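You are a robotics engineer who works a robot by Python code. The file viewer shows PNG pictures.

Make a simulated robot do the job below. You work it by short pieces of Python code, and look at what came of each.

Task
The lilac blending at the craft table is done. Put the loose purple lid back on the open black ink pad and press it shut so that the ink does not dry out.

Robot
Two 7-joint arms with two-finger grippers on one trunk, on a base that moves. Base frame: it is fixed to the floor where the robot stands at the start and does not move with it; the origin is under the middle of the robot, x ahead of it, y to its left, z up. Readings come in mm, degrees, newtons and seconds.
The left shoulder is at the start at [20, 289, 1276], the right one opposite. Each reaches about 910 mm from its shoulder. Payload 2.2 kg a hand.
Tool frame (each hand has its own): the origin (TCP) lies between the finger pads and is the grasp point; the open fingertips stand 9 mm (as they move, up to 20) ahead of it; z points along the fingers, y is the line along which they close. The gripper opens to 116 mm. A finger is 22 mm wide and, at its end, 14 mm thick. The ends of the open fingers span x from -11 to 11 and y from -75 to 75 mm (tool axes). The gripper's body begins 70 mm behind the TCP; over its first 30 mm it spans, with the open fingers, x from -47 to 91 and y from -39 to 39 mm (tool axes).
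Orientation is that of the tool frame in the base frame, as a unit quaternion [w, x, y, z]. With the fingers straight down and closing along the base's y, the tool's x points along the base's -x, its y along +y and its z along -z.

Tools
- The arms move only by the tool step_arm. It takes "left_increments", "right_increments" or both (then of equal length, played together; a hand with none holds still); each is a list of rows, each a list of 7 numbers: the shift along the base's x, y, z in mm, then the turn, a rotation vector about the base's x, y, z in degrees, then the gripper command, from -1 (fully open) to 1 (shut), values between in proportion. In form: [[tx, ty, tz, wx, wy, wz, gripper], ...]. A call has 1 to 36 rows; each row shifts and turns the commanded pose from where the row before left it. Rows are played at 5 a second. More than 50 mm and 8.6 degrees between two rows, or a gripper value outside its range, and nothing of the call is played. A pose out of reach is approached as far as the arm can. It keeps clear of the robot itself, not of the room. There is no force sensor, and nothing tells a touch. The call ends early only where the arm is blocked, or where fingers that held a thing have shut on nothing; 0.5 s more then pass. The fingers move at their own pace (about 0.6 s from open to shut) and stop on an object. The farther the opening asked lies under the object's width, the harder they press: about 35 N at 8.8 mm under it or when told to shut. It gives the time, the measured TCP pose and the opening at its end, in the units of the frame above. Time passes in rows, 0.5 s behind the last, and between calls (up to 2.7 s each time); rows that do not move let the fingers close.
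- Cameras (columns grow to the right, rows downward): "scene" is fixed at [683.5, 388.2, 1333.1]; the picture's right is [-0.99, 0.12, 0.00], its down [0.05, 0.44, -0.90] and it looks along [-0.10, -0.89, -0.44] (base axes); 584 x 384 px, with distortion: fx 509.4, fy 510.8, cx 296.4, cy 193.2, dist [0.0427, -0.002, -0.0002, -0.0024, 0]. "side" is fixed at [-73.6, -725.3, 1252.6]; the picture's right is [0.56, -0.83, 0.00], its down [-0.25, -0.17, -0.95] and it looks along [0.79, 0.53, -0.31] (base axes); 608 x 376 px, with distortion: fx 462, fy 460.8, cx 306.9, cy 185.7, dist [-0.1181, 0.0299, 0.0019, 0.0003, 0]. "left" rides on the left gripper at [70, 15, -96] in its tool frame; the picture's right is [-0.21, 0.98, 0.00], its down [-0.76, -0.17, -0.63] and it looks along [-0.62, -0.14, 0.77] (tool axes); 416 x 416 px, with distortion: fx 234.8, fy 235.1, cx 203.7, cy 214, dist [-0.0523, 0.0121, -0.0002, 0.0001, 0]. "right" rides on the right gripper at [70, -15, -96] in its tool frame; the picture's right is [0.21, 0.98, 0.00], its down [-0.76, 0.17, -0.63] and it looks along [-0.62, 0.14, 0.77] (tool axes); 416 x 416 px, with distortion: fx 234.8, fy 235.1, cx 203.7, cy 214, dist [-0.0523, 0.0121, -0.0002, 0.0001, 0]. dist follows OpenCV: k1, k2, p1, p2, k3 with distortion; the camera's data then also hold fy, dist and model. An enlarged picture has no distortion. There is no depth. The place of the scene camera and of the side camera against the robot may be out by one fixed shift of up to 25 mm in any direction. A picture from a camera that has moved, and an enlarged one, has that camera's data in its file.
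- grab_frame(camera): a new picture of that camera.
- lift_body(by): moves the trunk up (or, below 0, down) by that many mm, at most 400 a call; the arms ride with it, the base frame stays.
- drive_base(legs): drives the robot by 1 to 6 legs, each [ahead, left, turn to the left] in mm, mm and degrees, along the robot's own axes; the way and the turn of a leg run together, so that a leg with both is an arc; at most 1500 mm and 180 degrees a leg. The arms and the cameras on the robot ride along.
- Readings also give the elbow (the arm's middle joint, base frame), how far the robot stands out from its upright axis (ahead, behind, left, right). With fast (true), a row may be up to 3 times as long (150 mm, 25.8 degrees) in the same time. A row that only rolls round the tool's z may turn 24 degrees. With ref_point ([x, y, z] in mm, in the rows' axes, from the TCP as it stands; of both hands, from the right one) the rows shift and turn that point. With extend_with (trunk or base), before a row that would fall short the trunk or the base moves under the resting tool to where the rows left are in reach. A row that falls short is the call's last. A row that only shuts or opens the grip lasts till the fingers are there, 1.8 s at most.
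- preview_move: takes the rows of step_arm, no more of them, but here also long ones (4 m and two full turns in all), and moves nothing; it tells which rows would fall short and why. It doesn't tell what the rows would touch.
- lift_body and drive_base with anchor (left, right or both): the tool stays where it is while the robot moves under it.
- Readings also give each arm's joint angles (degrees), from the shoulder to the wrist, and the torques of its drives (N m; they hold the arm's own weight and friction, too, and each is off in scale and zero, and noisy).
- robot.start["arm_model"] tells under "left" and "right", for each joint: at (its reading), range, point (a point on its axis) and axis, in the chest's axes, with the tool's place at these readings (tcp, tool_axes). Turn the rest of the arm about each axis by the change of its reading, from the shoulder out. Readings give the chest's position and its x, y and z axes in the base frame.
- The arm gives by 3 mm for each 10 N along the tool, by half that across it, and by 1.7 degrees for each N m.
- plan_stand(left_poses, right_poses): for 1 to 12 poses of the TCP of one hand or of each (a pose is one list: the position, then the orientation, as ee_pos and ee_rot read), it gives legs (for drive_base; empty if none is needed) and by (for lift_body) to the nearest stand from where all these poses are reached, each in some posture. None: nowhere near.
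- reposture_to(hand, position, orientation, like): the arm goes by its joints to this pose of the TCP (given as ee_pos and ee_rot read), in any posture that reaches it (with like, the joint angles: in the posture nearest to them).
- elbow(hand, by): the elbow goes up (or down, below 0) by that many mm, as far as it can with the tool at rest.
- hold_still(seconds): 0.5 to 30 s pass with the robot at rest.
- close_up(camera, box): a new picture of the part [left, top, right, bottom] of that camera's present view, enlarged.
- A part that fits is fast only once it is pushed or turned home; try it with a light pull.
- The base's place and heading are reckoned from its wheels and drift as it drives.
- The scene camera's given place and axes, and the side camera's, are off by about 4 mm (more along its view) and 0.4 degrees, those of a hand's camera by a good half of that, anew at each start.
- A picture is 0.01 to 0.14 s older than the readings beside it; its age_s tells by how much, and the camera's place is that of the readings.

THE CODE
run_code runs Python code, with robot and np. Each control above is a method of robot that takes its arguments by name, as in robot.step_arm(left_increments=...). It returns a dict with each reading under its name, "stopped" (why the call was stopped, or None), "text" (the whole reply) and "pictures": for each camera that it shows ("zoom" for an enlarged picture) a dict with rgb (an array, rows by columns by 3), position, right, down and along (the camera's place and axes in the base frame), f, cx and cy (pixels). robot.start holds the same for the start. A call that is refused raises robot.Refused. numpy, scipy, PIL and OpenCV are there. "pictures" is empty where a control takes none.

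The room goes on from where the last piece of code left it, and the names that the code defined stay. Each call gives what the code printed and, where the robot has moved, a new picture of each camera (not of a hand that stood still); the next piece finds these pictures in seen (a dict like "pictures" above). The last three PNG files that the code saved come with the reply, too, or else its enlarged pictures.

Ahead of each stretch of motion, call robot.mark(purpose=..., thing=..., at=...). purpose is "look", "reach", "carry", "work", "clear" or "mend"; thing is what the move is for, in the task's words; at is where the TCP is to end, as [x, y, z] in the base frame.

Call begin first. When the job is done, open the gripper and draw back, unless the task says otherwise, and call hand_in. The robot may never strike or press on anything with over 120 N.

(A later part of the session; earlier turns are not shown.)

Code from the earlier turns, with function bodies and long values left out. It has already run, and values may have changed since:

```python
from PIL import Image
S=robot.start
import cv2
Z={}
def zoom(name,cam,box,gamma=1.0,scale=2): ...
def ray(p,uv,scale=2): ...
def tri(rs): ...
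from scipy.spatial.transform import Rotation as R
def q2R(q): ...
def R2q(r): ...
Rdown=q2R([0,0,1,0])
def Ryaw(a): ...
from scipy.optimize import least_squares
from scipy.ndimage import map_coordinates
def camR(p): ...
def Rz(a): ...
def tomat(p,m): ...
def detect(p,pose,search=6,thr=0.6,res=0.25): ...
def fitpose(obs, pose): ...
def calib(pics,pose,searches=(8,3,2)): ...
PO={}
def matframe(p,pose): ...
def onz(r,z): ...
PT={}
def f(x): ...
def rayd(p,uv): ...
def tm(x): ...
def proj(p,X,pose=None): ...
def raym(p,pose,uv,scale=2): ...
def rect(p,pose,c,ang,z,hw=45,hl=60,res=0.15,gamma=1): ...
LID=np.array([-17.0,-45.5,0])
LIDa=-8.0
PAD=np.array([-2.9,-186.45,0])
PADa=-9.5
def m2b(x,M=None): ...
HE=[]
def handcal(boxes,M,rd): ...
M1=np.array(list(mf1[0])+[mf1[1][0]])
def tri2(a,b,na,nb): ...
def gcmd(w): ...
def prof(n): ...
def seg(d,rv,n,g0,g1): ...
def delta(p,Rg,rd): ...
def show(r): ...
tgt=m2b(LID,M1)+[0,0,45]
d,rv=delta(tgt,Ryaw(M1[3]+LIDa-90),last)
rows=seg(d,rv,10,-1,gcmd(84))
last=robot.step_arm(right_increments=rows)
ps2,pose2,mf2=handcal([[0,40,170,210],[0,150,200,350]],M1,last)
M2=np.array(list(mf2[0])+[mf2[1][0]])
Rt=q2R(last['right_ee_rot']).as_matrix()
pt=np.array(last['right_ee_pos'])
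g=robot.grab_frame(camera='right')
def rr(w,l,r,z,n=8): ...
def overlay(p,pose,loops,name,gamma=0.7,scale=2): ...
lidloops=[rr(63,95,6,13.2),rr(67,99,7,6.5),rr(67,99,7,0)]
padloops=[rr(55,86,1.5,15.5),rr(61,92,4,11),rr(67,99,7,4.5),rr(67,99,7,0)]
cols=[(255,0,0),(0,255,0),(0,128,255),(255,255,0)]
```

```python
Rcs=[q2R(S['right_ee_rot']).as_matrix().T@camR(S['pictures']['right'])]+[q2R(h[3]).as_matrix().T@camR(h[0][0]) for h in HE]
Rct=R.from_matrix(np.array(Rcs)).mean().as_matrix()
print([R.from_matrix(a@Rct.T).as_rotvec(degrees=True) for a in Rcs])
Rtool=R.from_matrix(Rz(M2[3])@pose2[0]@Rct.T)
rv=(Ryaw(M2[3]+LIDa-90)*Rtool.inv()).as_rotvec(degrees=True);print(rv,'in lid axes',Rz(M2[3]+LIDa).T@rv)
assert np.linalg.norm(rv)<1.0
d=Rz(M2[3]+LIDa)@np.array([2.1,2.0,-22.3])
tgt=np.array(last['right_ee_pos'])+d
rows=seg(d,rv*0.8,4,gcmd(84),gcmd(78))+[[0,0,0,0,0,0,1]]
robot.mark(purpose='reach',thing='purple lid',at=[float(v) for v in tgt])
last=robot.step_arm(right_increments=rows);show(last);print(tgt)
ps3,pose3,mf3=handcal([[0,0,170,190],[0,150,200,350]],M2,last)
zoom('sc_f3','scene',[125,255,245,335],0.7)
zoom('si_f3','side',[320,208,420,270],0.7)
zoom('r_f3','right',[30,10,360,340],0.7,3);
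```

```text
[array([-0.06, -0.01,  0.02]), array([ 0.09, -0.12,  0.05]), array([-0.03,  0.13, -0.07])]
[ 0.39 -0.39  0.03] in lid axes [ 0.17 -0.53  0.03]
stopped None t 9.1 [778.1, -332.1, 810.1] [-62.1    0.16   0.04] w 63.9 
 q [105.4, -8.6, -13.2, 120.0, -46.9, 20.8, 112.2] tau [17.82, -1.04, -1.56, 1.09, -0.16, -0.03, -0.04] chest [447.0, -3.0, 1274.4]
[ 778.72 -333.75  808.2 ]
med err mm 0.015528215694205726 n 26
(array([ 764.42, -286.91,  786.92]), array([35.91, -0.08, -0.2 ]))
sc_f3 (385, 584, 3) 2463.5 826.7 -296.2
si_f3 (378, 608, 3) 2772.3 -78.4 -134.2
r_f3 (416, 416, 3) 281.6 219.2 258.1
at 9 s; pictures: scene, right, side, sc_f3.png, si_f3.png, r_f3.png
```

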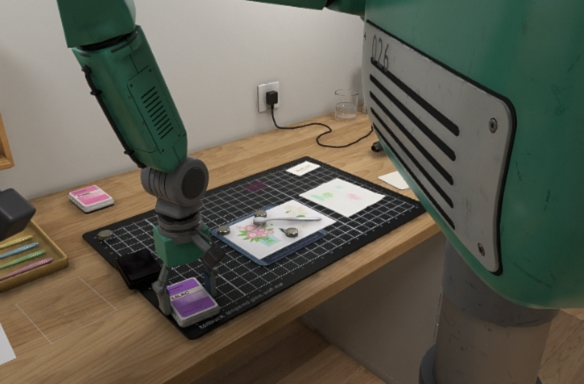

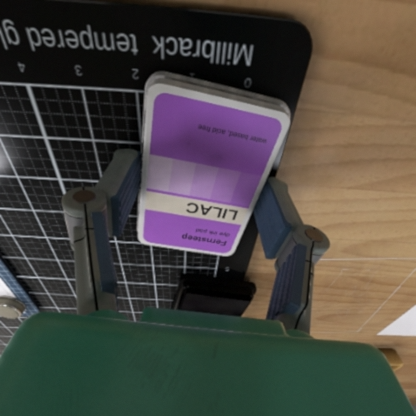

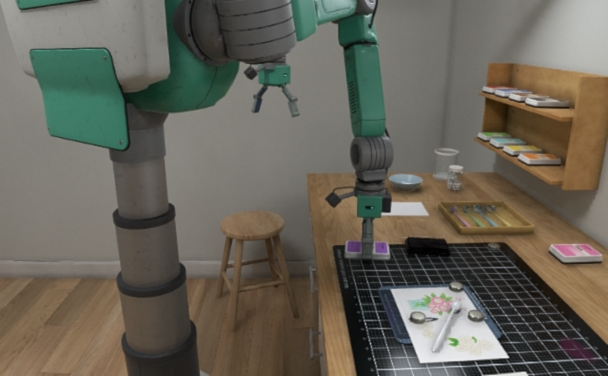

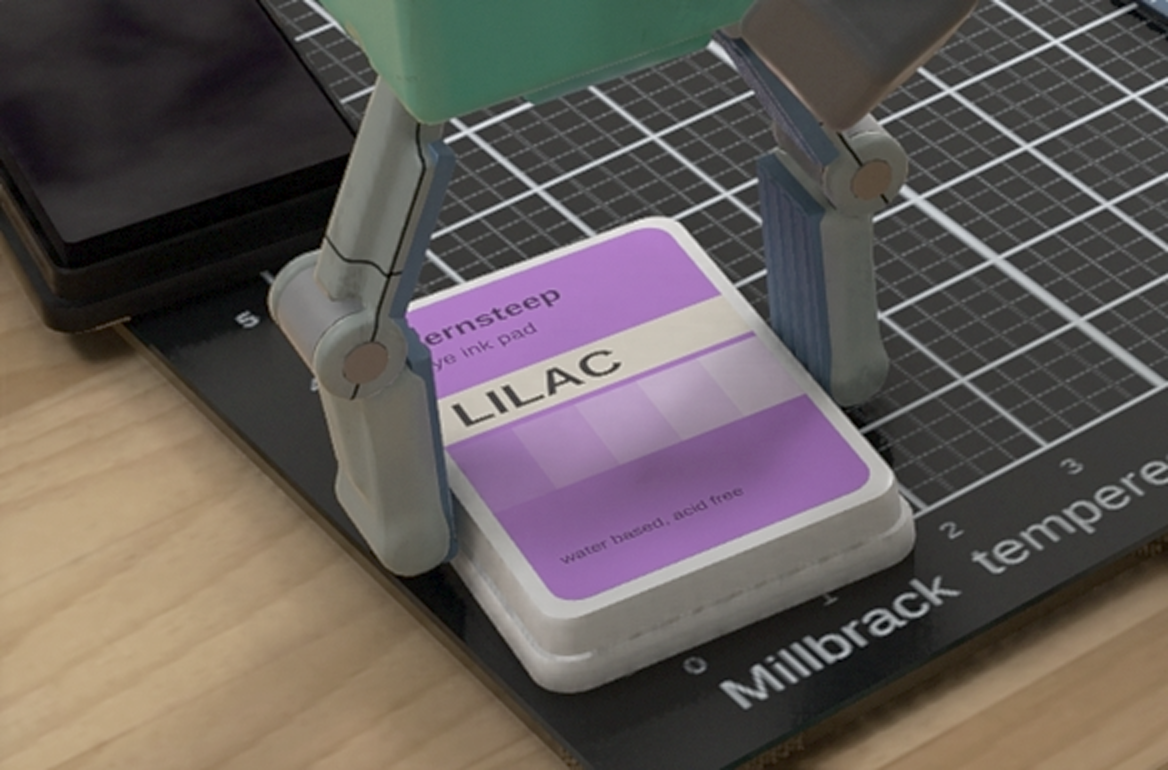

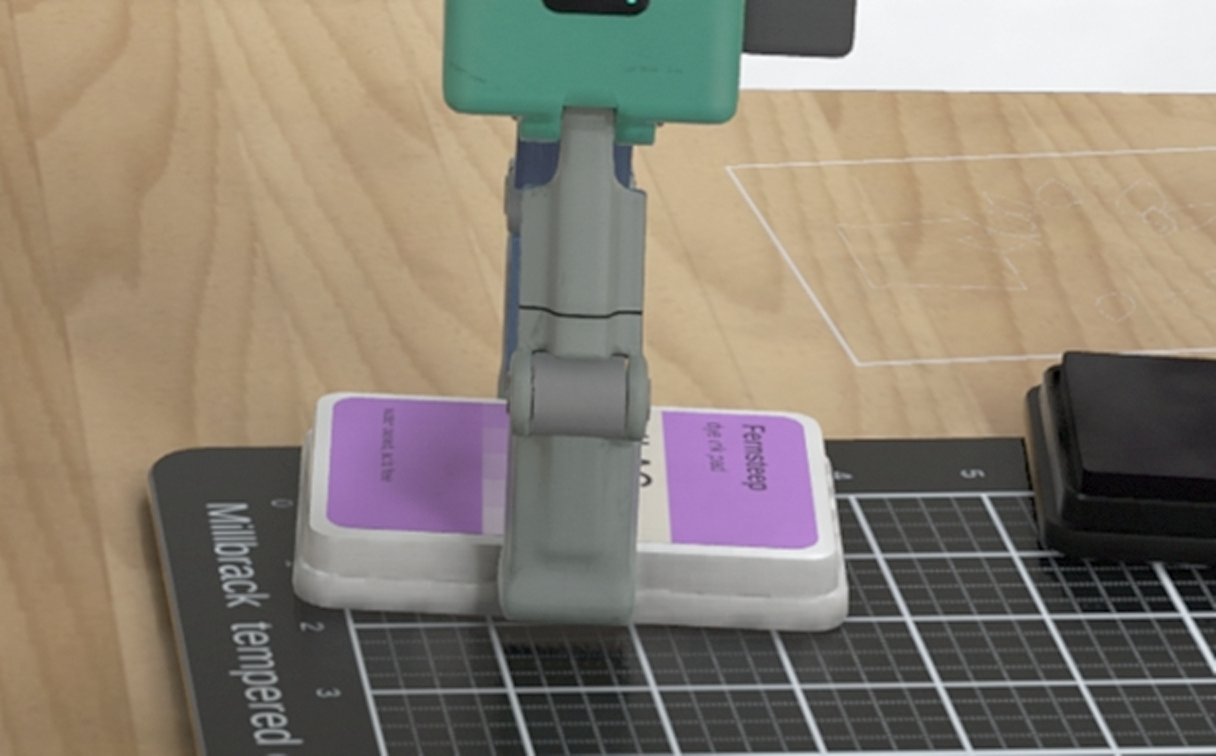

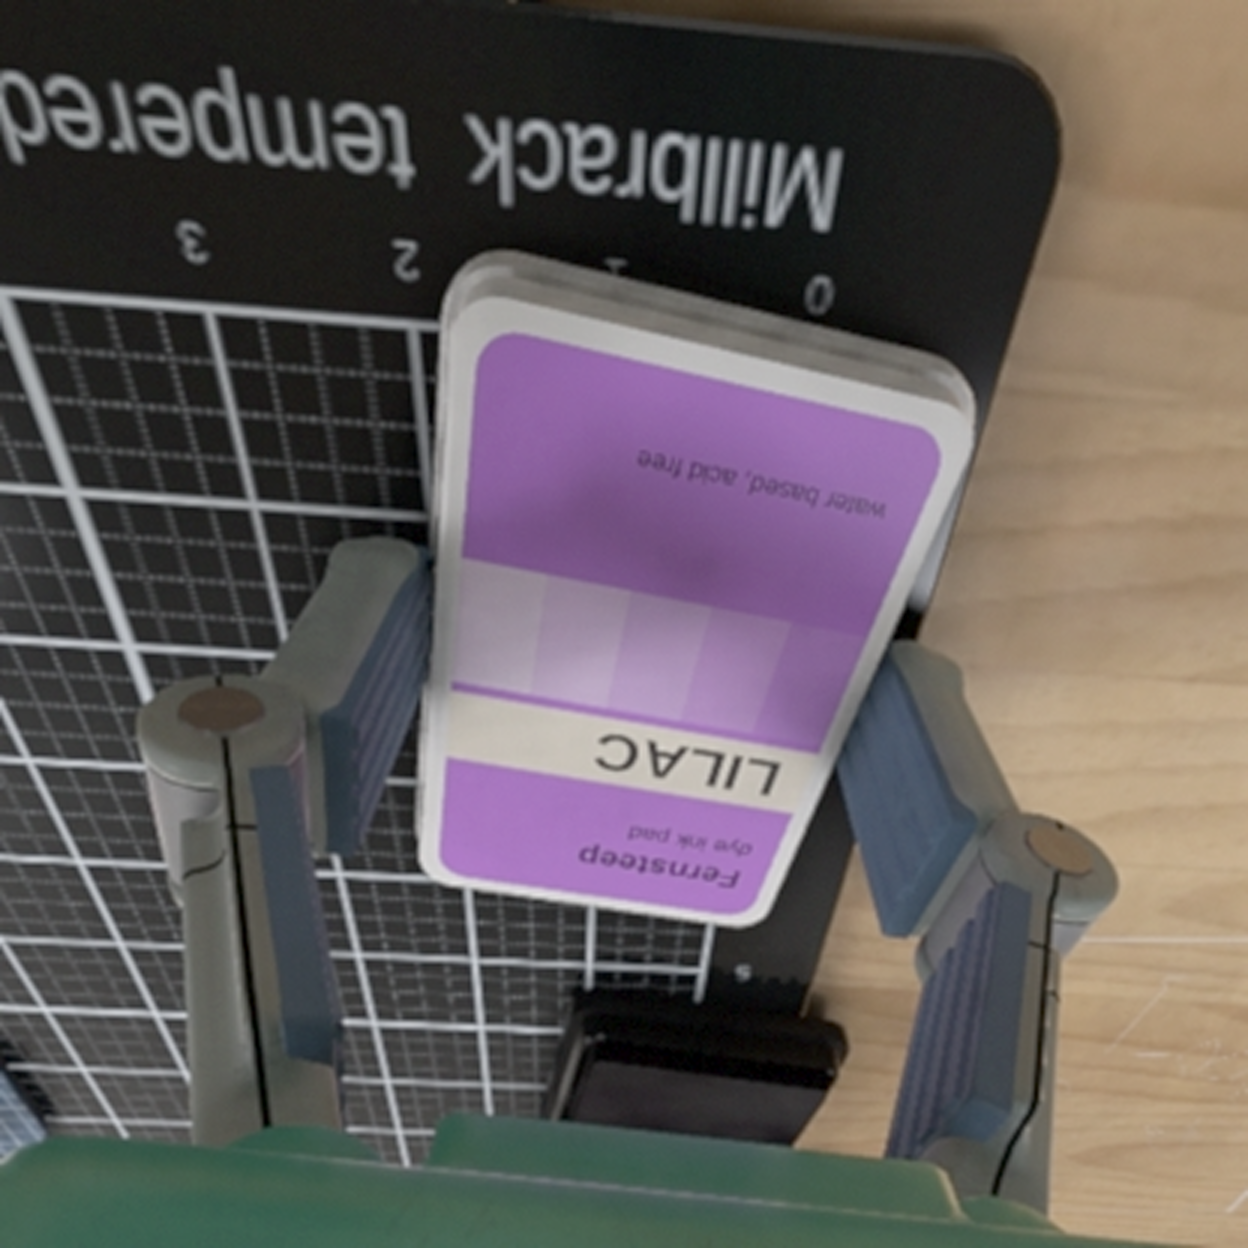

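```python
from scipy.ndimage import gaussian_filter
# template of the label (lid frame), from the first scene close-up
res=0.15
TM=rect(Z['sc_lid'],PO['scene'],LID,LIDa,13.25,hw=33,hl=49.5,res=res).astype(float)
ta=np.arange(-33,33+1e-6,res);tb=-np.arange(-49.5,49.5+1e-6,res);TX,TY=np.meshgrid(ta,tb)
def feat(im): 
    im=im.astype(float);return (im[...,2]-im[...,1])/(im[...,2]+20)
TF=feat(TM)
def lidT(x): return R.from_euler('ZYX',[x[5],x[4],x[3]],degrees=True).as_matrix(),np.array(x[:3])
def lidfit(views,x0,dbg='fit.png'):
    st=3
    X=np.stack([TX,TY,0*TX+13.25],-1)[::st,::st]
    inside=(abs(X[...,0])<30.3)&(abs(X[...,1])<46.3)&((abs(X[...,0])+abs(X[...,1]))<73)
    Fs=[gaussian_filter(feat(p['rgb']),0.6) for p,_ in views]
    x=np.array(x0,float)
    def warp(k,x):
        Rl,t=lidT(x);uv=proj(views[k][0],X@Rl.T+t,views[k][1]);return map_coordinates(Fs[k],[uv[...,1],uv[...,0]],order=1,mode='nearest')
    for sg in (4,2,1):
        T=gaussian_filter(gaussian_filter(TF,1)[::st,::st],sg)
        ms=[]
        for k,(p,pose) in enumerate(views):
            Rl,t=lidT(x);uv=proj(p,X@Rl.T+t,pose).astype(np.float32);c=cv2.remap(p['rgb'],uv[...,0],uv[...,1],cv2.INTER_LINEAR).astype(float)
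            ok=(c.max(2)>0.8*np.median(c[...,2][inside]))&(c[...,0]>=c[...,1]-4)
            ok=cv2.erode((ok|~inside).astype(np.uint8),np.ones((7,7)))>0
            ms.append(ok&inside)
        def f(x):
            o=[]
            for k in range(len(views)):
                w=gaussian_filter(warp(k,x),sg)[ms[k]];A=np.stack([T[ms[k]],T[ms[k]]**2,np.ones(len(w))],1)[:,[0,2]]
                o.append(w-A@np.linalg.lstsq(A,w,rcond=None)[0])
            return np.concatenate(o)
        xb=x.copy()
        r=least_squares(lambda y:f(xb+y-1),np.ones(6),loss='soft_l1',f_scale=0.03,diff_step=0.02);x=xb+r.x-1
    if dbg:
        Image.fromarray(np.clip(np.hstack([128+400*(gaussian_filter(warp(k,x),1)-T)*ms[k] for k in range(len(views))]),0,255).astype(np.uint8)).save(dbg)
    return x
x0=[LID[0],LID[1],0,0,0,LIDa]
print('start',lidfit([(Z['sc_lid'],PO['scene']),(Z['si_lid'],PO['side']),(Z['r_f2'],pose2)],x0,None))
x3=lidfit([(Z['sc_f3'],PO['scene']),(Z['si_f3'],PO['side']),(Z['r_f3'],pose3)],x0);print('gripped',x3)
print('hand only',lidfit([(Z['r_f3'],pose3)],x3,None))
print('fixed only',lidfit([(Z['sc_f3'],PO['scene']),(Z['si_f3'],PO['side'])],x3,None))
```

```text
start [-17.02 -45.42   0.02   0.     0.03  -8.  ]
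gripped [-17.85 -44.25   1.23  -0.09   0.13  -7.99]
hand only [-17.88 -44.55   0.9   -0.3    0.09  -8.01]
fixed only [-17.83 -44.2    1.25  -0.08   0.13  -7.97]
at 9 s; pictures: fit.png
```

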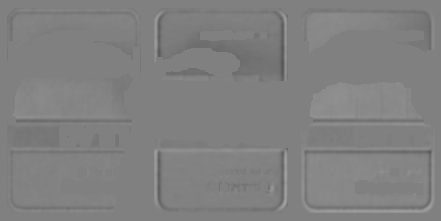

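```python
YAW=35.93
dh=Rz(YAW)@np.array([PAD[0]-x3[0],PAD[1]-x3[1],0]);da=PADa-x3[5]
path=np.array([(0,0),(0,8),(0.04,22),(0.17,33),(0.38,37),(0.62,37),(0.83,33),(0.96,26),(1,19.5)])
rows=[[float(dh[0]*a),float(dh[1]*a),float(b),0,0,float(da*a),1] for a,b in np.diff(path,axis=0)]
tgt=np.array(last['right_ee_pos'])+dh+[0,0,19.5]
robot.mark(purpose='carry',thing='purple lid',at=[float(v) for v in tgt])
last=robot.step_arm(right_increments=rows);show(last);print(tgt)
def measure(tag,x0,gamma=0.55):
    ps,pose,mf=handcal([[0,0,190,190],[0,130,190,320],[100,0,290,190]],M2,last)
    a=zoom('sc_'+tag,'scene',[85,220,195,295],gamma);b=zoom('si_'+tag,'side',[385,212,470,266],gamma);c=zoom('r_'+tag,'right',[90,30,330,270],gamma,2)
    x=lidfit([(a,PO['scene']),(b,PO['side']),(c,pose)],x0,None)
    print('lid',x,'off pad (pad axes)',Rz(PADa).T@(x[:3]-PAD),x[5]-PADa)
    Rl,t=lidT(x);print('lid in cam',pose[0].T@(t-pose[1]),'cam',pose[1])
    return x,pose
Rl,t=lidT(x3);print('lid in cam before',pose3[0].T@(t-pose3[1]))
x4,pose4=measure('f4',[PAD[0],PAD[1],20.7,0,0,PADa])
```

```text
stopped None t 11.9 [873.4, -437.5, 829.8] [-63.85   0.28   0.23] w 63.9 
 q [111.3, 31.4, 4.4, 101.6, -65.7, -16.3, 100.4] tau [18.12, -3.6, 3.79, -2.4, -0.13, -0.05, -0.16] chest [448.1, -4.5, 1275.5]
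[ 873.65 -438.48  829.6 ]
lid in cam before [ -1.54 -20.18 135.7 ]
med err mm 0.018848716365484408 n 36
(array([ 764.38, -287.56,  785.44]), array([36.  ,  0.01, -0.08]))
sc_f4 (385, 584, 3) 2630.8 1092.7 -137.0
si_f4 (378, 608, 3) 3154.6 -530.3 -180.8
r_f4 (416, 416, 3) 391.4 196.9 319.7
lid [  -1.43 -184.75   21.05    0.      0.09   -9.58] off pad (pad axes) [ 1.17  1.92 21.05] -0.079006051080734
lid in cam [ -1.58 -20.17 135.53] cam [  -3.45 -115.18  139.1 ]
at 12 s; pictures: scene, right, side, sc_f4.png, si_f4.png, r_f4.png
```

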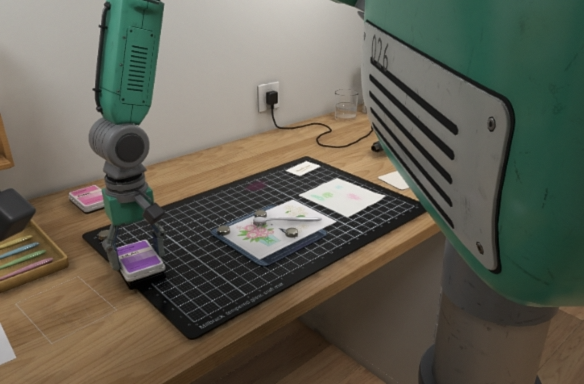

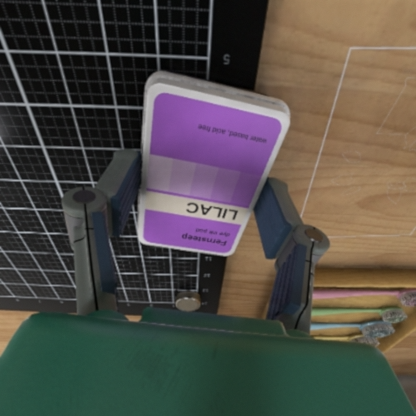

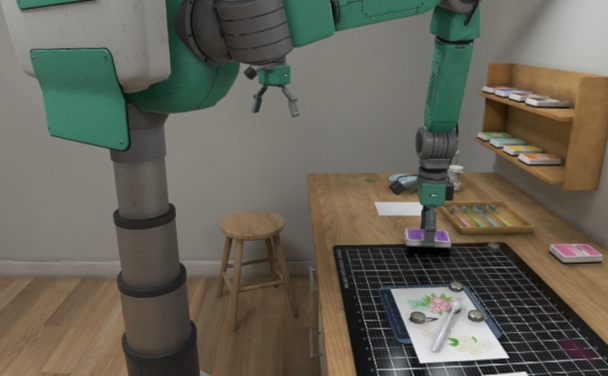

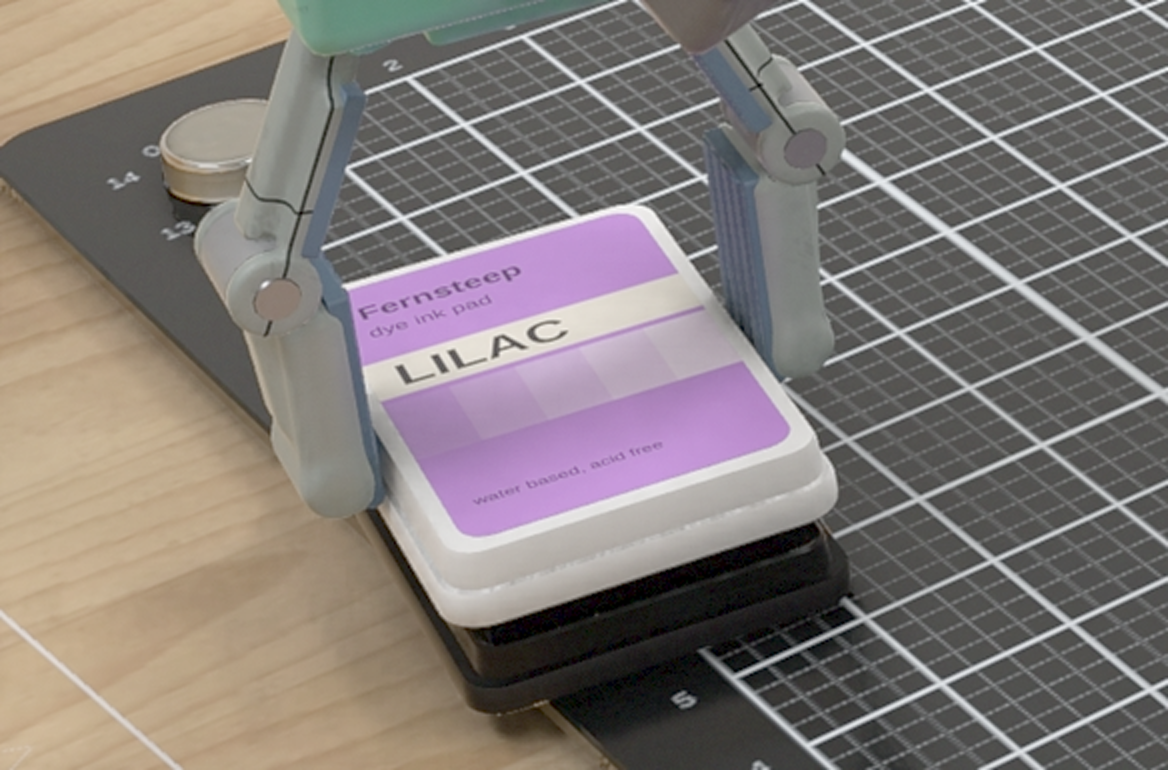

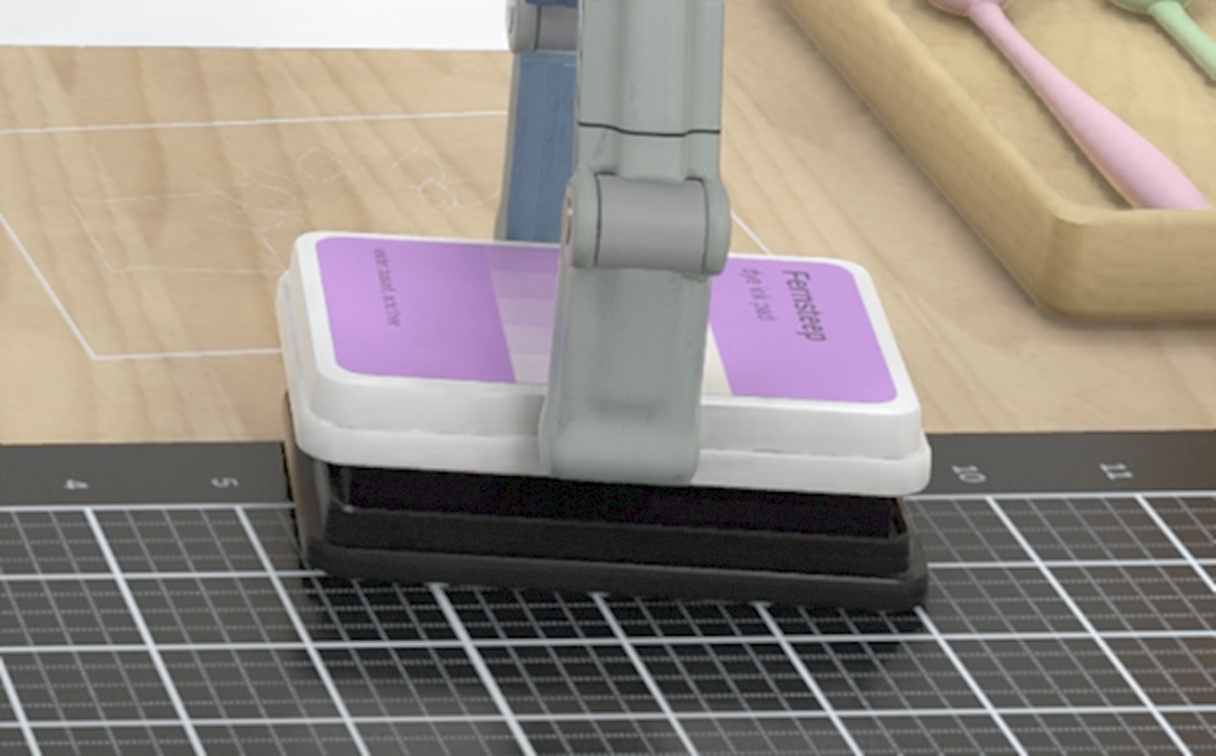

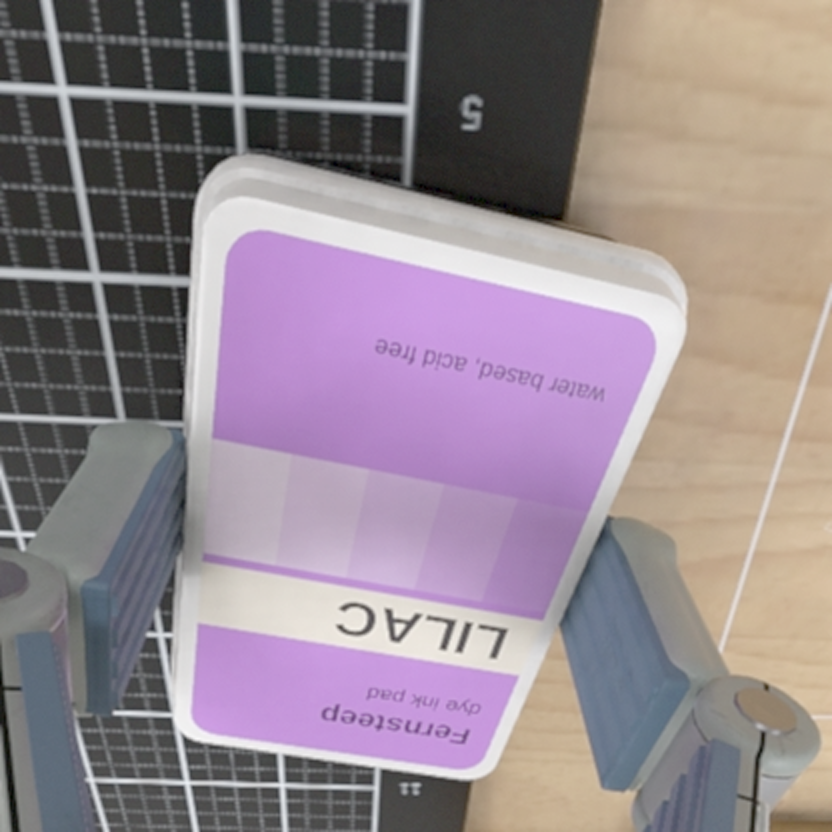

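```python
dh=Rz(YAW)@np.array([PAD[0]-x4[0],PAD[1]-x4[1],0])
rows=[[float(dh[0]*a),float(dh[1]*a),b,0,0,0,1] for a,b in ((0.7,-2.5),(0.3,-3.5),(0,-2))]
tgt=np.array(last['right_ee_pos'])+dh+[0,0,-8]
robot.mark(purpose='carry',thing='purple lid',at=[float(v) for v in tgt])
last=robot.step_arm(right_increments=rows);show(last);print(tgt)
x5,pose5=measure('f5',[PAD[0],PAD[1],13,0,0,PADa])
```

```text
stopped None t 12.8 [873.4, -439.8, 822.3] [-63.85   0.28   0.23] w 63.9 
 q [109.9, 31.3, 4.5, 100.6, -65.6, -15.6, 100.2] tau [18.83, -4.68, 3.28, -1.04, -0.22, 0.16, -0.08] chest [448.1, -4.6, 1275.5]
[ 873.21 -439.74  821.8 ]
med err mm 0.016095238203805255 n 32
(array([ 764.1 , -286.21,  787.63]), array([35.89, -0.11, -0.06]))
sc_f5 (385, 584, 3) 2630.8 1092.7 -137.0
si_f5 (378, 608, 3) 3154.6 -530.3 -180.8
r_f5 (416, 416, 3) 391.4 196.9 319.7
lid [  -2.69 -186.21   12.63    0.05    0.04   -9.59] off pad (pad axes) [ 0.16  0.27 12.63] -0.09045001546794929
lid in cam [ -1.53 -20.14 135.5 ] cam [  -4.84 -116.68  130.65]
at 13 s; pictures: scene, right, side, sc_f5.png, si_f5.png, r_f5.png
```

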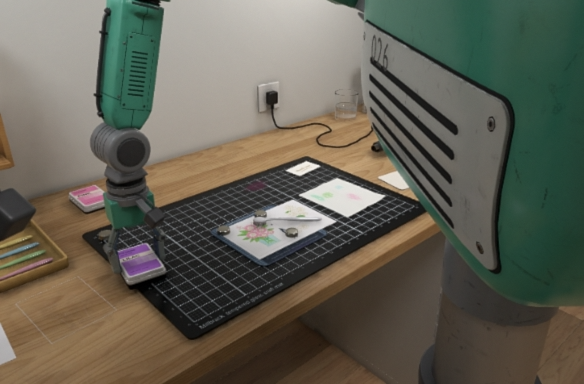

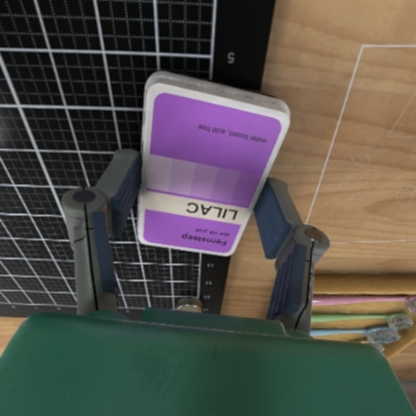

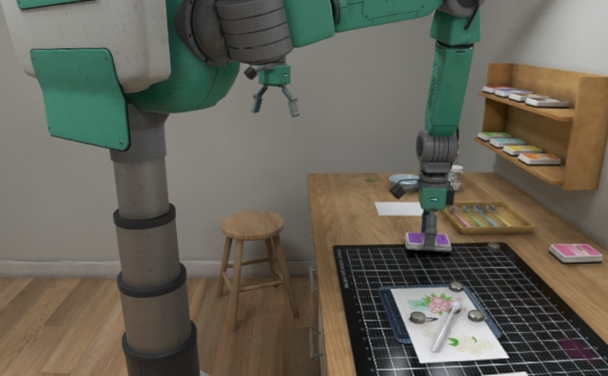

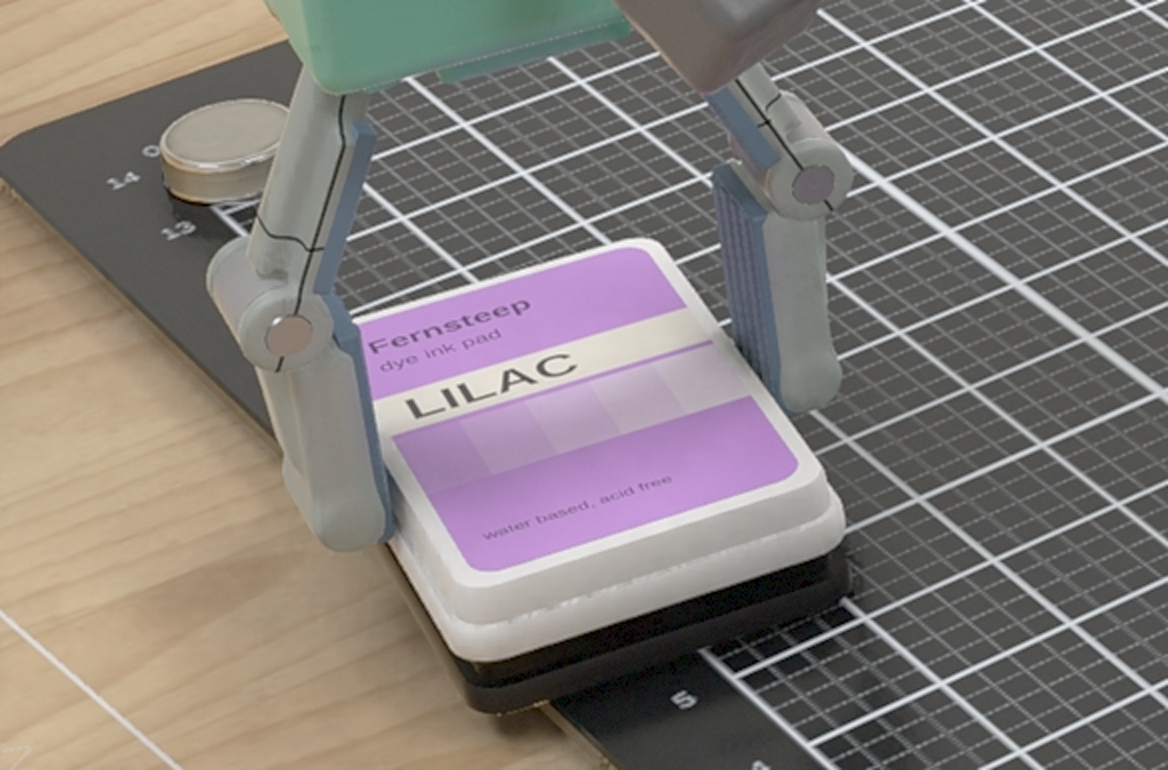

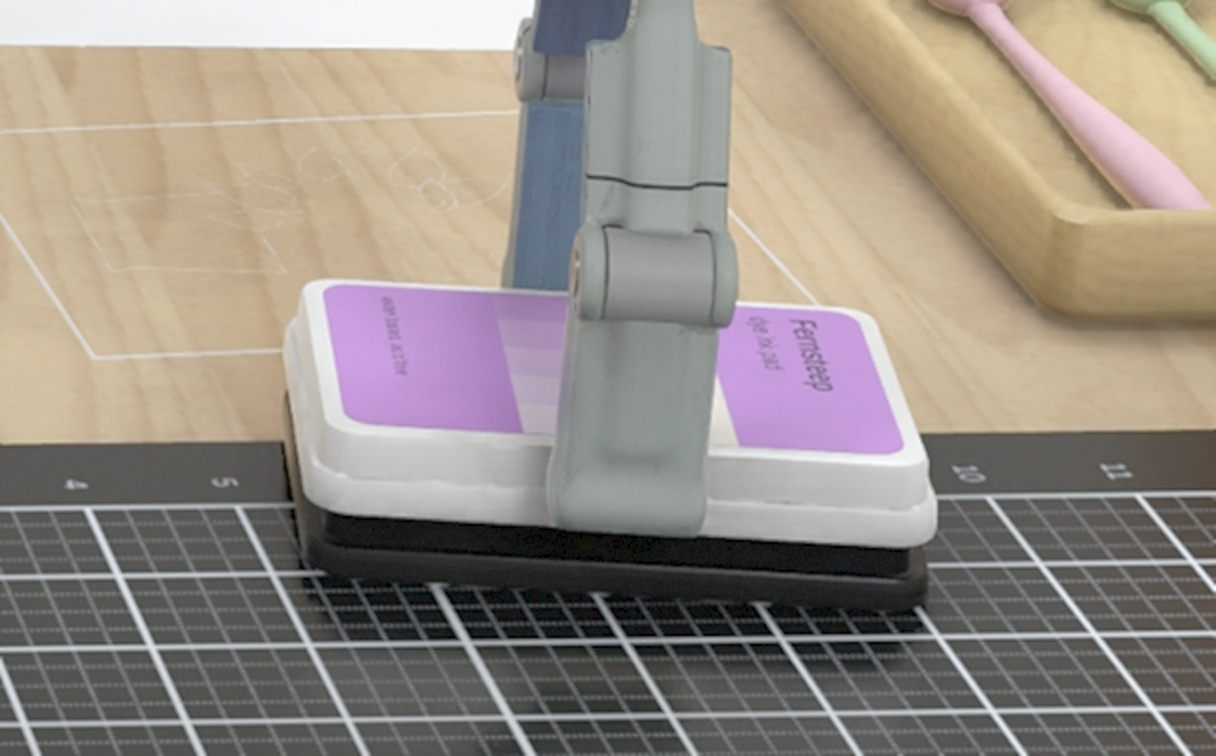

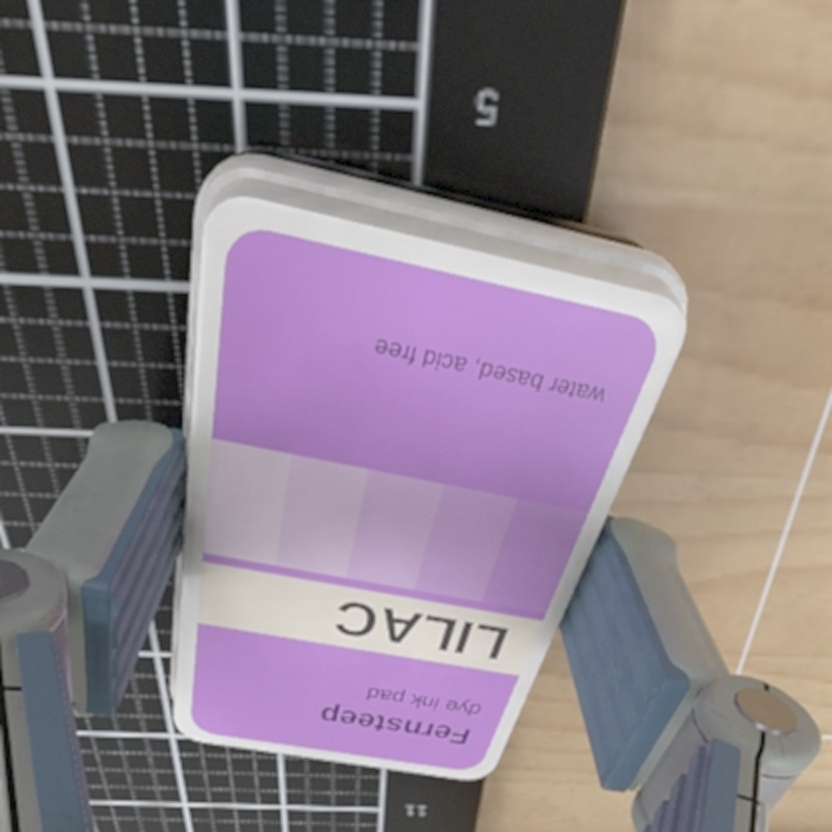

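```python
dh=Rz(YAW)@np.array([PAD[0]-x5[0],PAD[1]-x5[1],0])
rows=[[float(dh[0]*a),float(dh[1]*a),b,0,0,0,1] for a,b in ((1,-2.5),(0,-3),(0,-3),(0,-3),(0,-2.5),(0,-2))]
tgt=np.array(last['right_ee_pos'])+dh+[0,0,-8]
robot.mark(purpose='work',thing='purple lid on the black ink pad',at=[float(v) for v in tgt])
last=robot.step_arm(right_increments=rows);show(last);print(tgt)
x6,pose6=measure('f6',[PAD[0],PAD[1],5,0,0,PADa])
```

```text
stopped None t 14.1 [873.6, -439.0, 814.7] [-63.85   0.18   0.29] w 63.9 
 q [108.3, 31.4, 5.0, 99.2, -65.1, -15.4, 99.4] tau [10.33, -3.11, 2.78, -0.85, -0.11, 0.67, -0.15] chest [444.7, -3.2, 1275.7]
[ 873.38 -440.12  814.3 ]
med err mm 0.012182004729227505 n 31
(array([ 764.01, -286.64,  785.99]), array([35.89, -0.06, -0.11]))
sc_f6 (385, 584, 3) 2630.8 1092.7 -137.0
si_f6 (378, 608, 3) 3154.6 -530.3 -180.8
r_f6 (416, 416, 3) 391.4 196.9 319.7
lid [  -3.17 -186.12    6.1    -0.05   -0.01   -9.59] off pad (pad axes) [-0.32  0.28  6.1 ] -0.08658633453999443
lid in cam [ -1.6  -20.16 135.5 ] cam [  -5.28 -116.37  123.99]
at 14 s; pictures: scene, right, side, sc_f6.png, si_f6.png, r_f6.png
```

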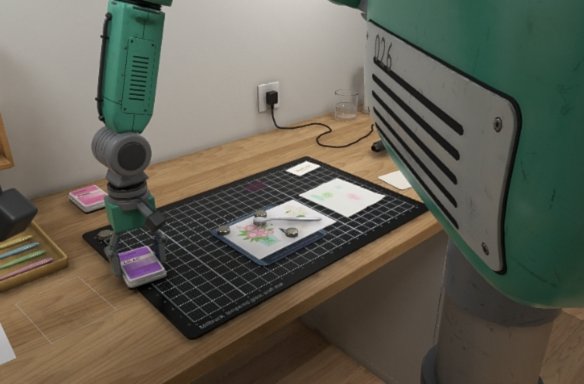

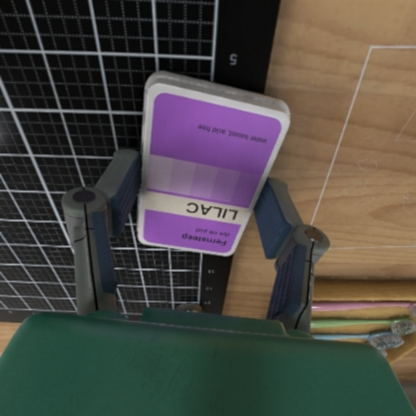

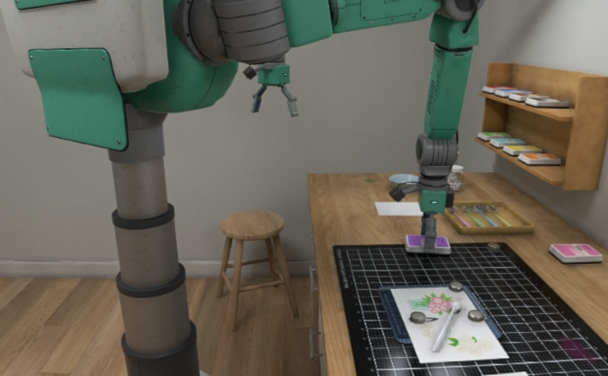

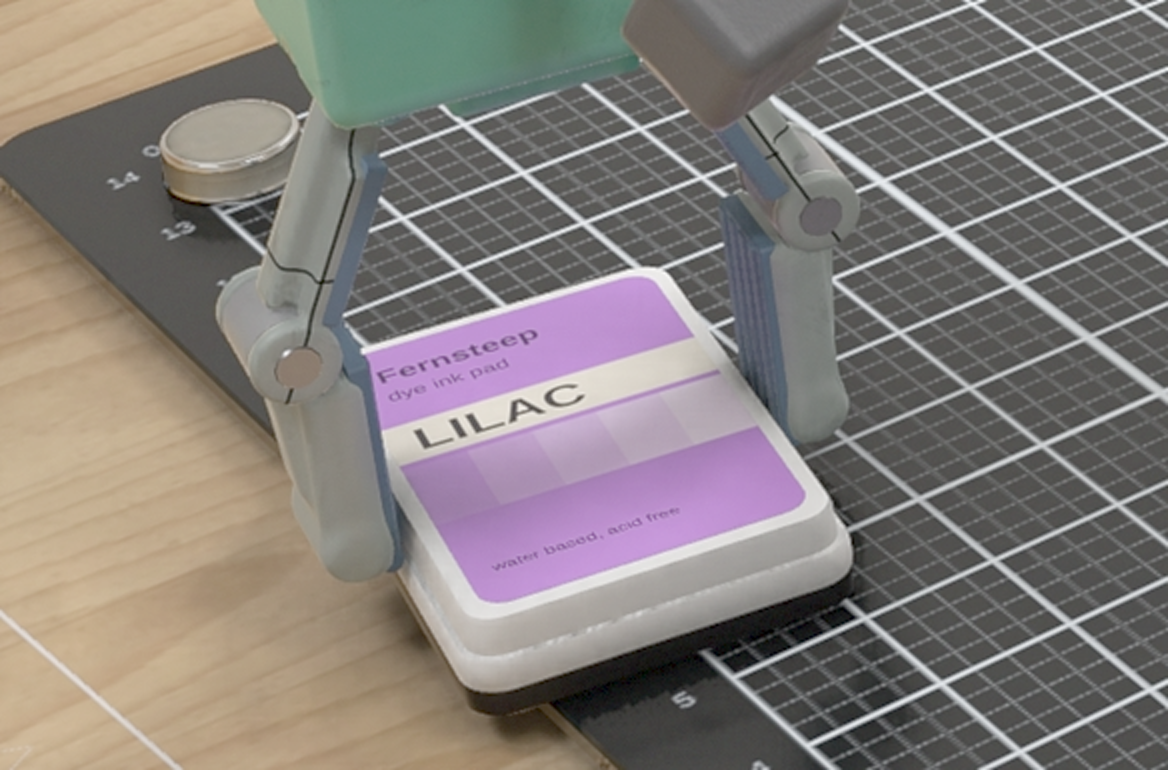

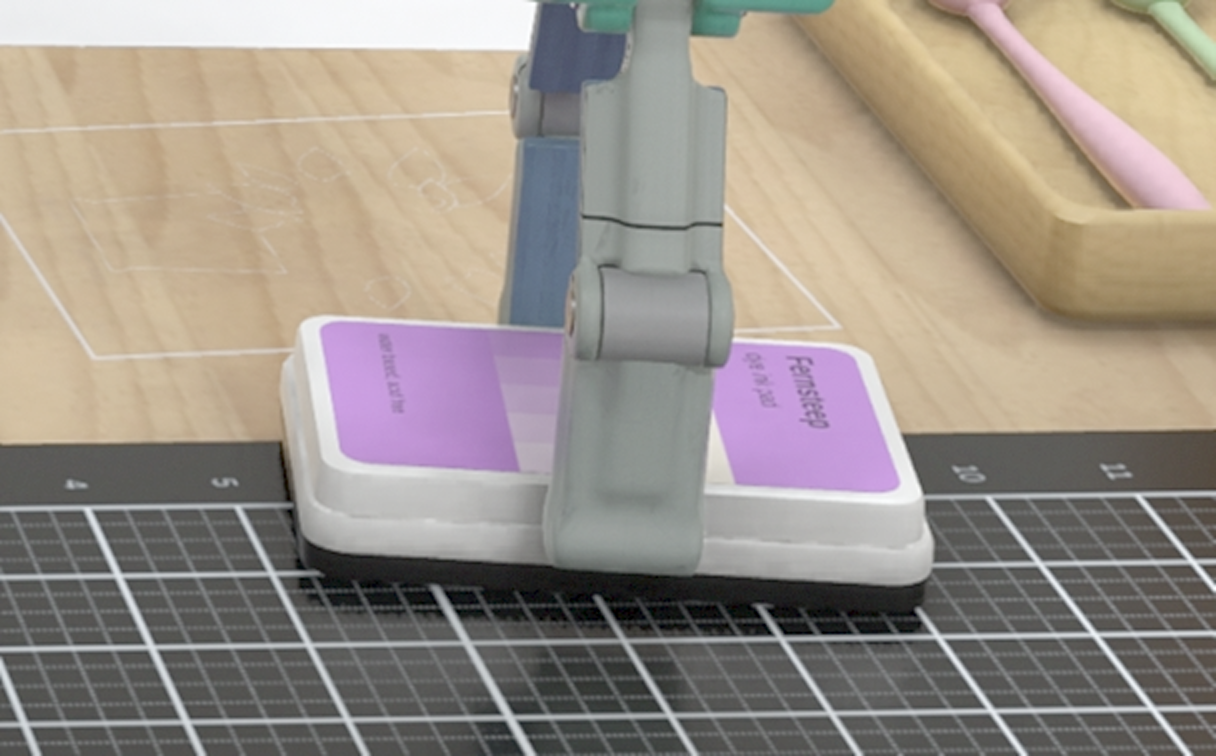

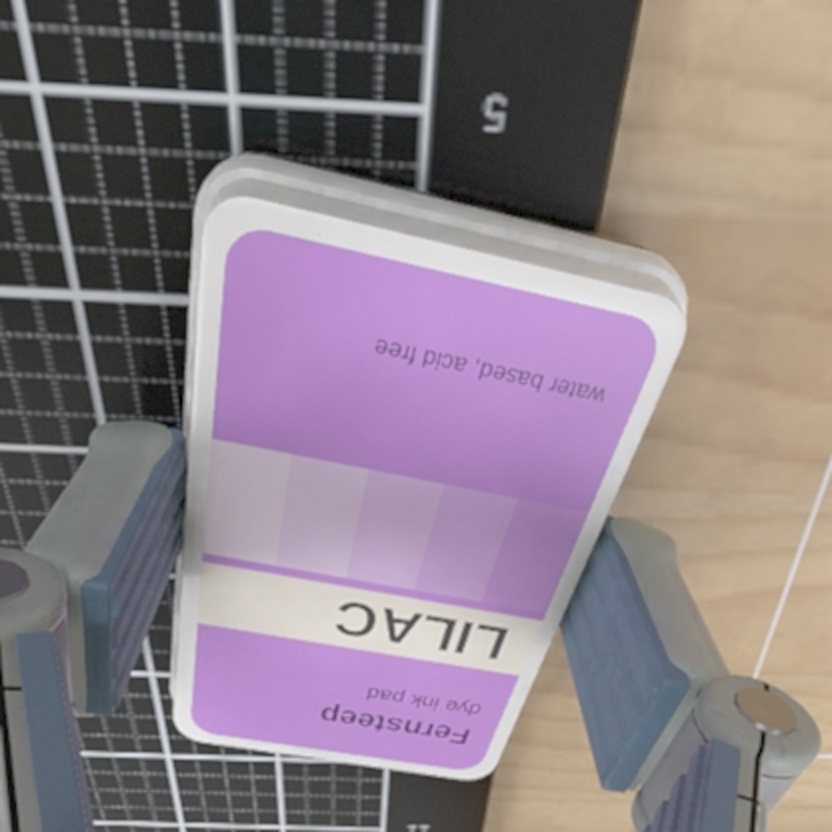

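```python
pk={'A':[(269,350),(640,222)],'B':[(707,219),(893,403)],'C':[(307,386),(552,223)],'D':[(751,250),(803,405)],'F':[(818,307),(645,407)]}
Q={k:tri([raym(Z['sc_pink'],PO['scene'],v[0]),raym(Z['si_pink'],PO['side'],v[1])])[0] for k,v in pk.items()}
def f(x): return np.concatenate([Rz(x[3])@(Rz(LIDa).T@(PT[k]-LID))+x[:3]-Q[k] for k in Q])
r=least_squares(f,[0,-500,0,0]);print(r.x,abs(r.fun).max());xp=r.x
def face(p,pose,c,ang,zl,which):
    a=np.arange(-56,56,0.1);b=np.arange(15,-9,-0.1);u,z=np.meshgrid(a,b)
    X=np.stack([0*u-33.7,-u,z+zl],-1) if which=='side' else np.stack([-u,0*u+49.7,z+zl],-1)
    uv=proj(p,X@Rz(ang).T+[c[0],c[1],0],pose).astype(np.float32)
    im=((cv2.remap(p['rgb'],uv[...,0],uv[...,1],cv2.INTER_CUBIC)/255.)**0.45*255).astype(np.uint8)
    for zz in (0,-5): im[int((15-zz)*10),::8]=(255,0,0)
    return im
def cmp(x):
    a=robot.close_up(camera='side',box=[392,224,462,268])['pictures']['zoom'];b=robot.close_up(camera='scene',box=[100,243,180,296])['pictures']['zoom']
    Image.fromarray(np.vstack([face(Z['si_pink'],PO['side'],xp,xp[3],xp[2],'side'),face(a,PO['side'],x,x[5],x[2],'side'),face(Z['sc_pink'],PO['scene'],xp,xp[3],xp[2],'f'),face(b,PO['scene'],x,x[5],x[2],'f')])).save('cmp.png')
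cmp(x6)
```

```text
[ -54.03 -523.6    -0.05    0.01] 0.39786229057554934
at 14 s; pictures: cmp.png
```

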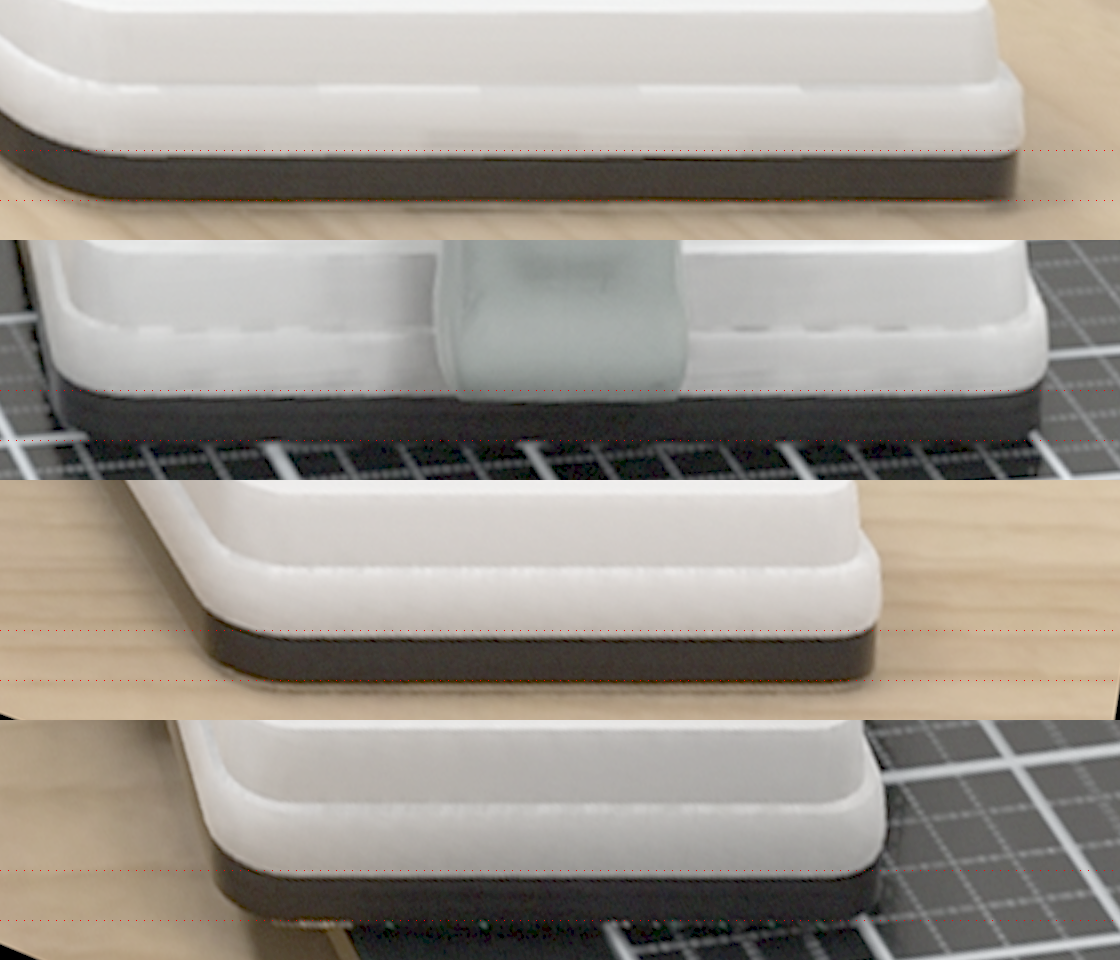

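```python
p6=np.array(last['right_ee_pos'])
robot.mark(purpose='work',thing='purple lid on the black ink pad',at=[float(v) for v in p6+[0,0,4]])
rows=[[0,0,b,0,0,0,1] for b in (-2.5,-2.5,0,4,6,4.5,2.5,1.5)]
last=robot.step_arm(right_increments=rows);show(last)
x7,pose7=measure('f7',[PAD[0],PAD[1],10,0,0,PADa])
cmp(x7)
```

```text
stopped None t 16.1 [873.0, -440.3, 817.9] [-63.85   0.28   0.23] w 63.9 
 q [109.5, 30.8, 4.1, 100.4, -64.6, -14.9, 99.5] tau [19.11, -4.27, 3.46, -1.42, -0.09, 0.01, -0.09] chest [448.7, -4.9, 1274.7]
med err mm 0.014803499716622388 n 29
(array([ 765.13, -286.13,  785.79]), array([35.87, -0.1 , -0.15]))
sc_f7 (385, 584, 3) 2630.8 1092.7 -137.0
si_f7 (378, 608, 3) 3154.6 -530.3 -180.8
r_f7 (416, 416, 3) 391.4 196.9 319.7
lid [  -3.45 -186.06   12.41    0.32    0.01   -9.56] off pad (pad axes) [-0.61  0.29 12.41] -0.061140189478502194
lid in cam [ -1.58 -18.64 133.48] cam [  -5.43 -116.64  127.92]
at 16 s; pictures: scene, right, side, si_f7.png, r_f7.png, cmp.png
```

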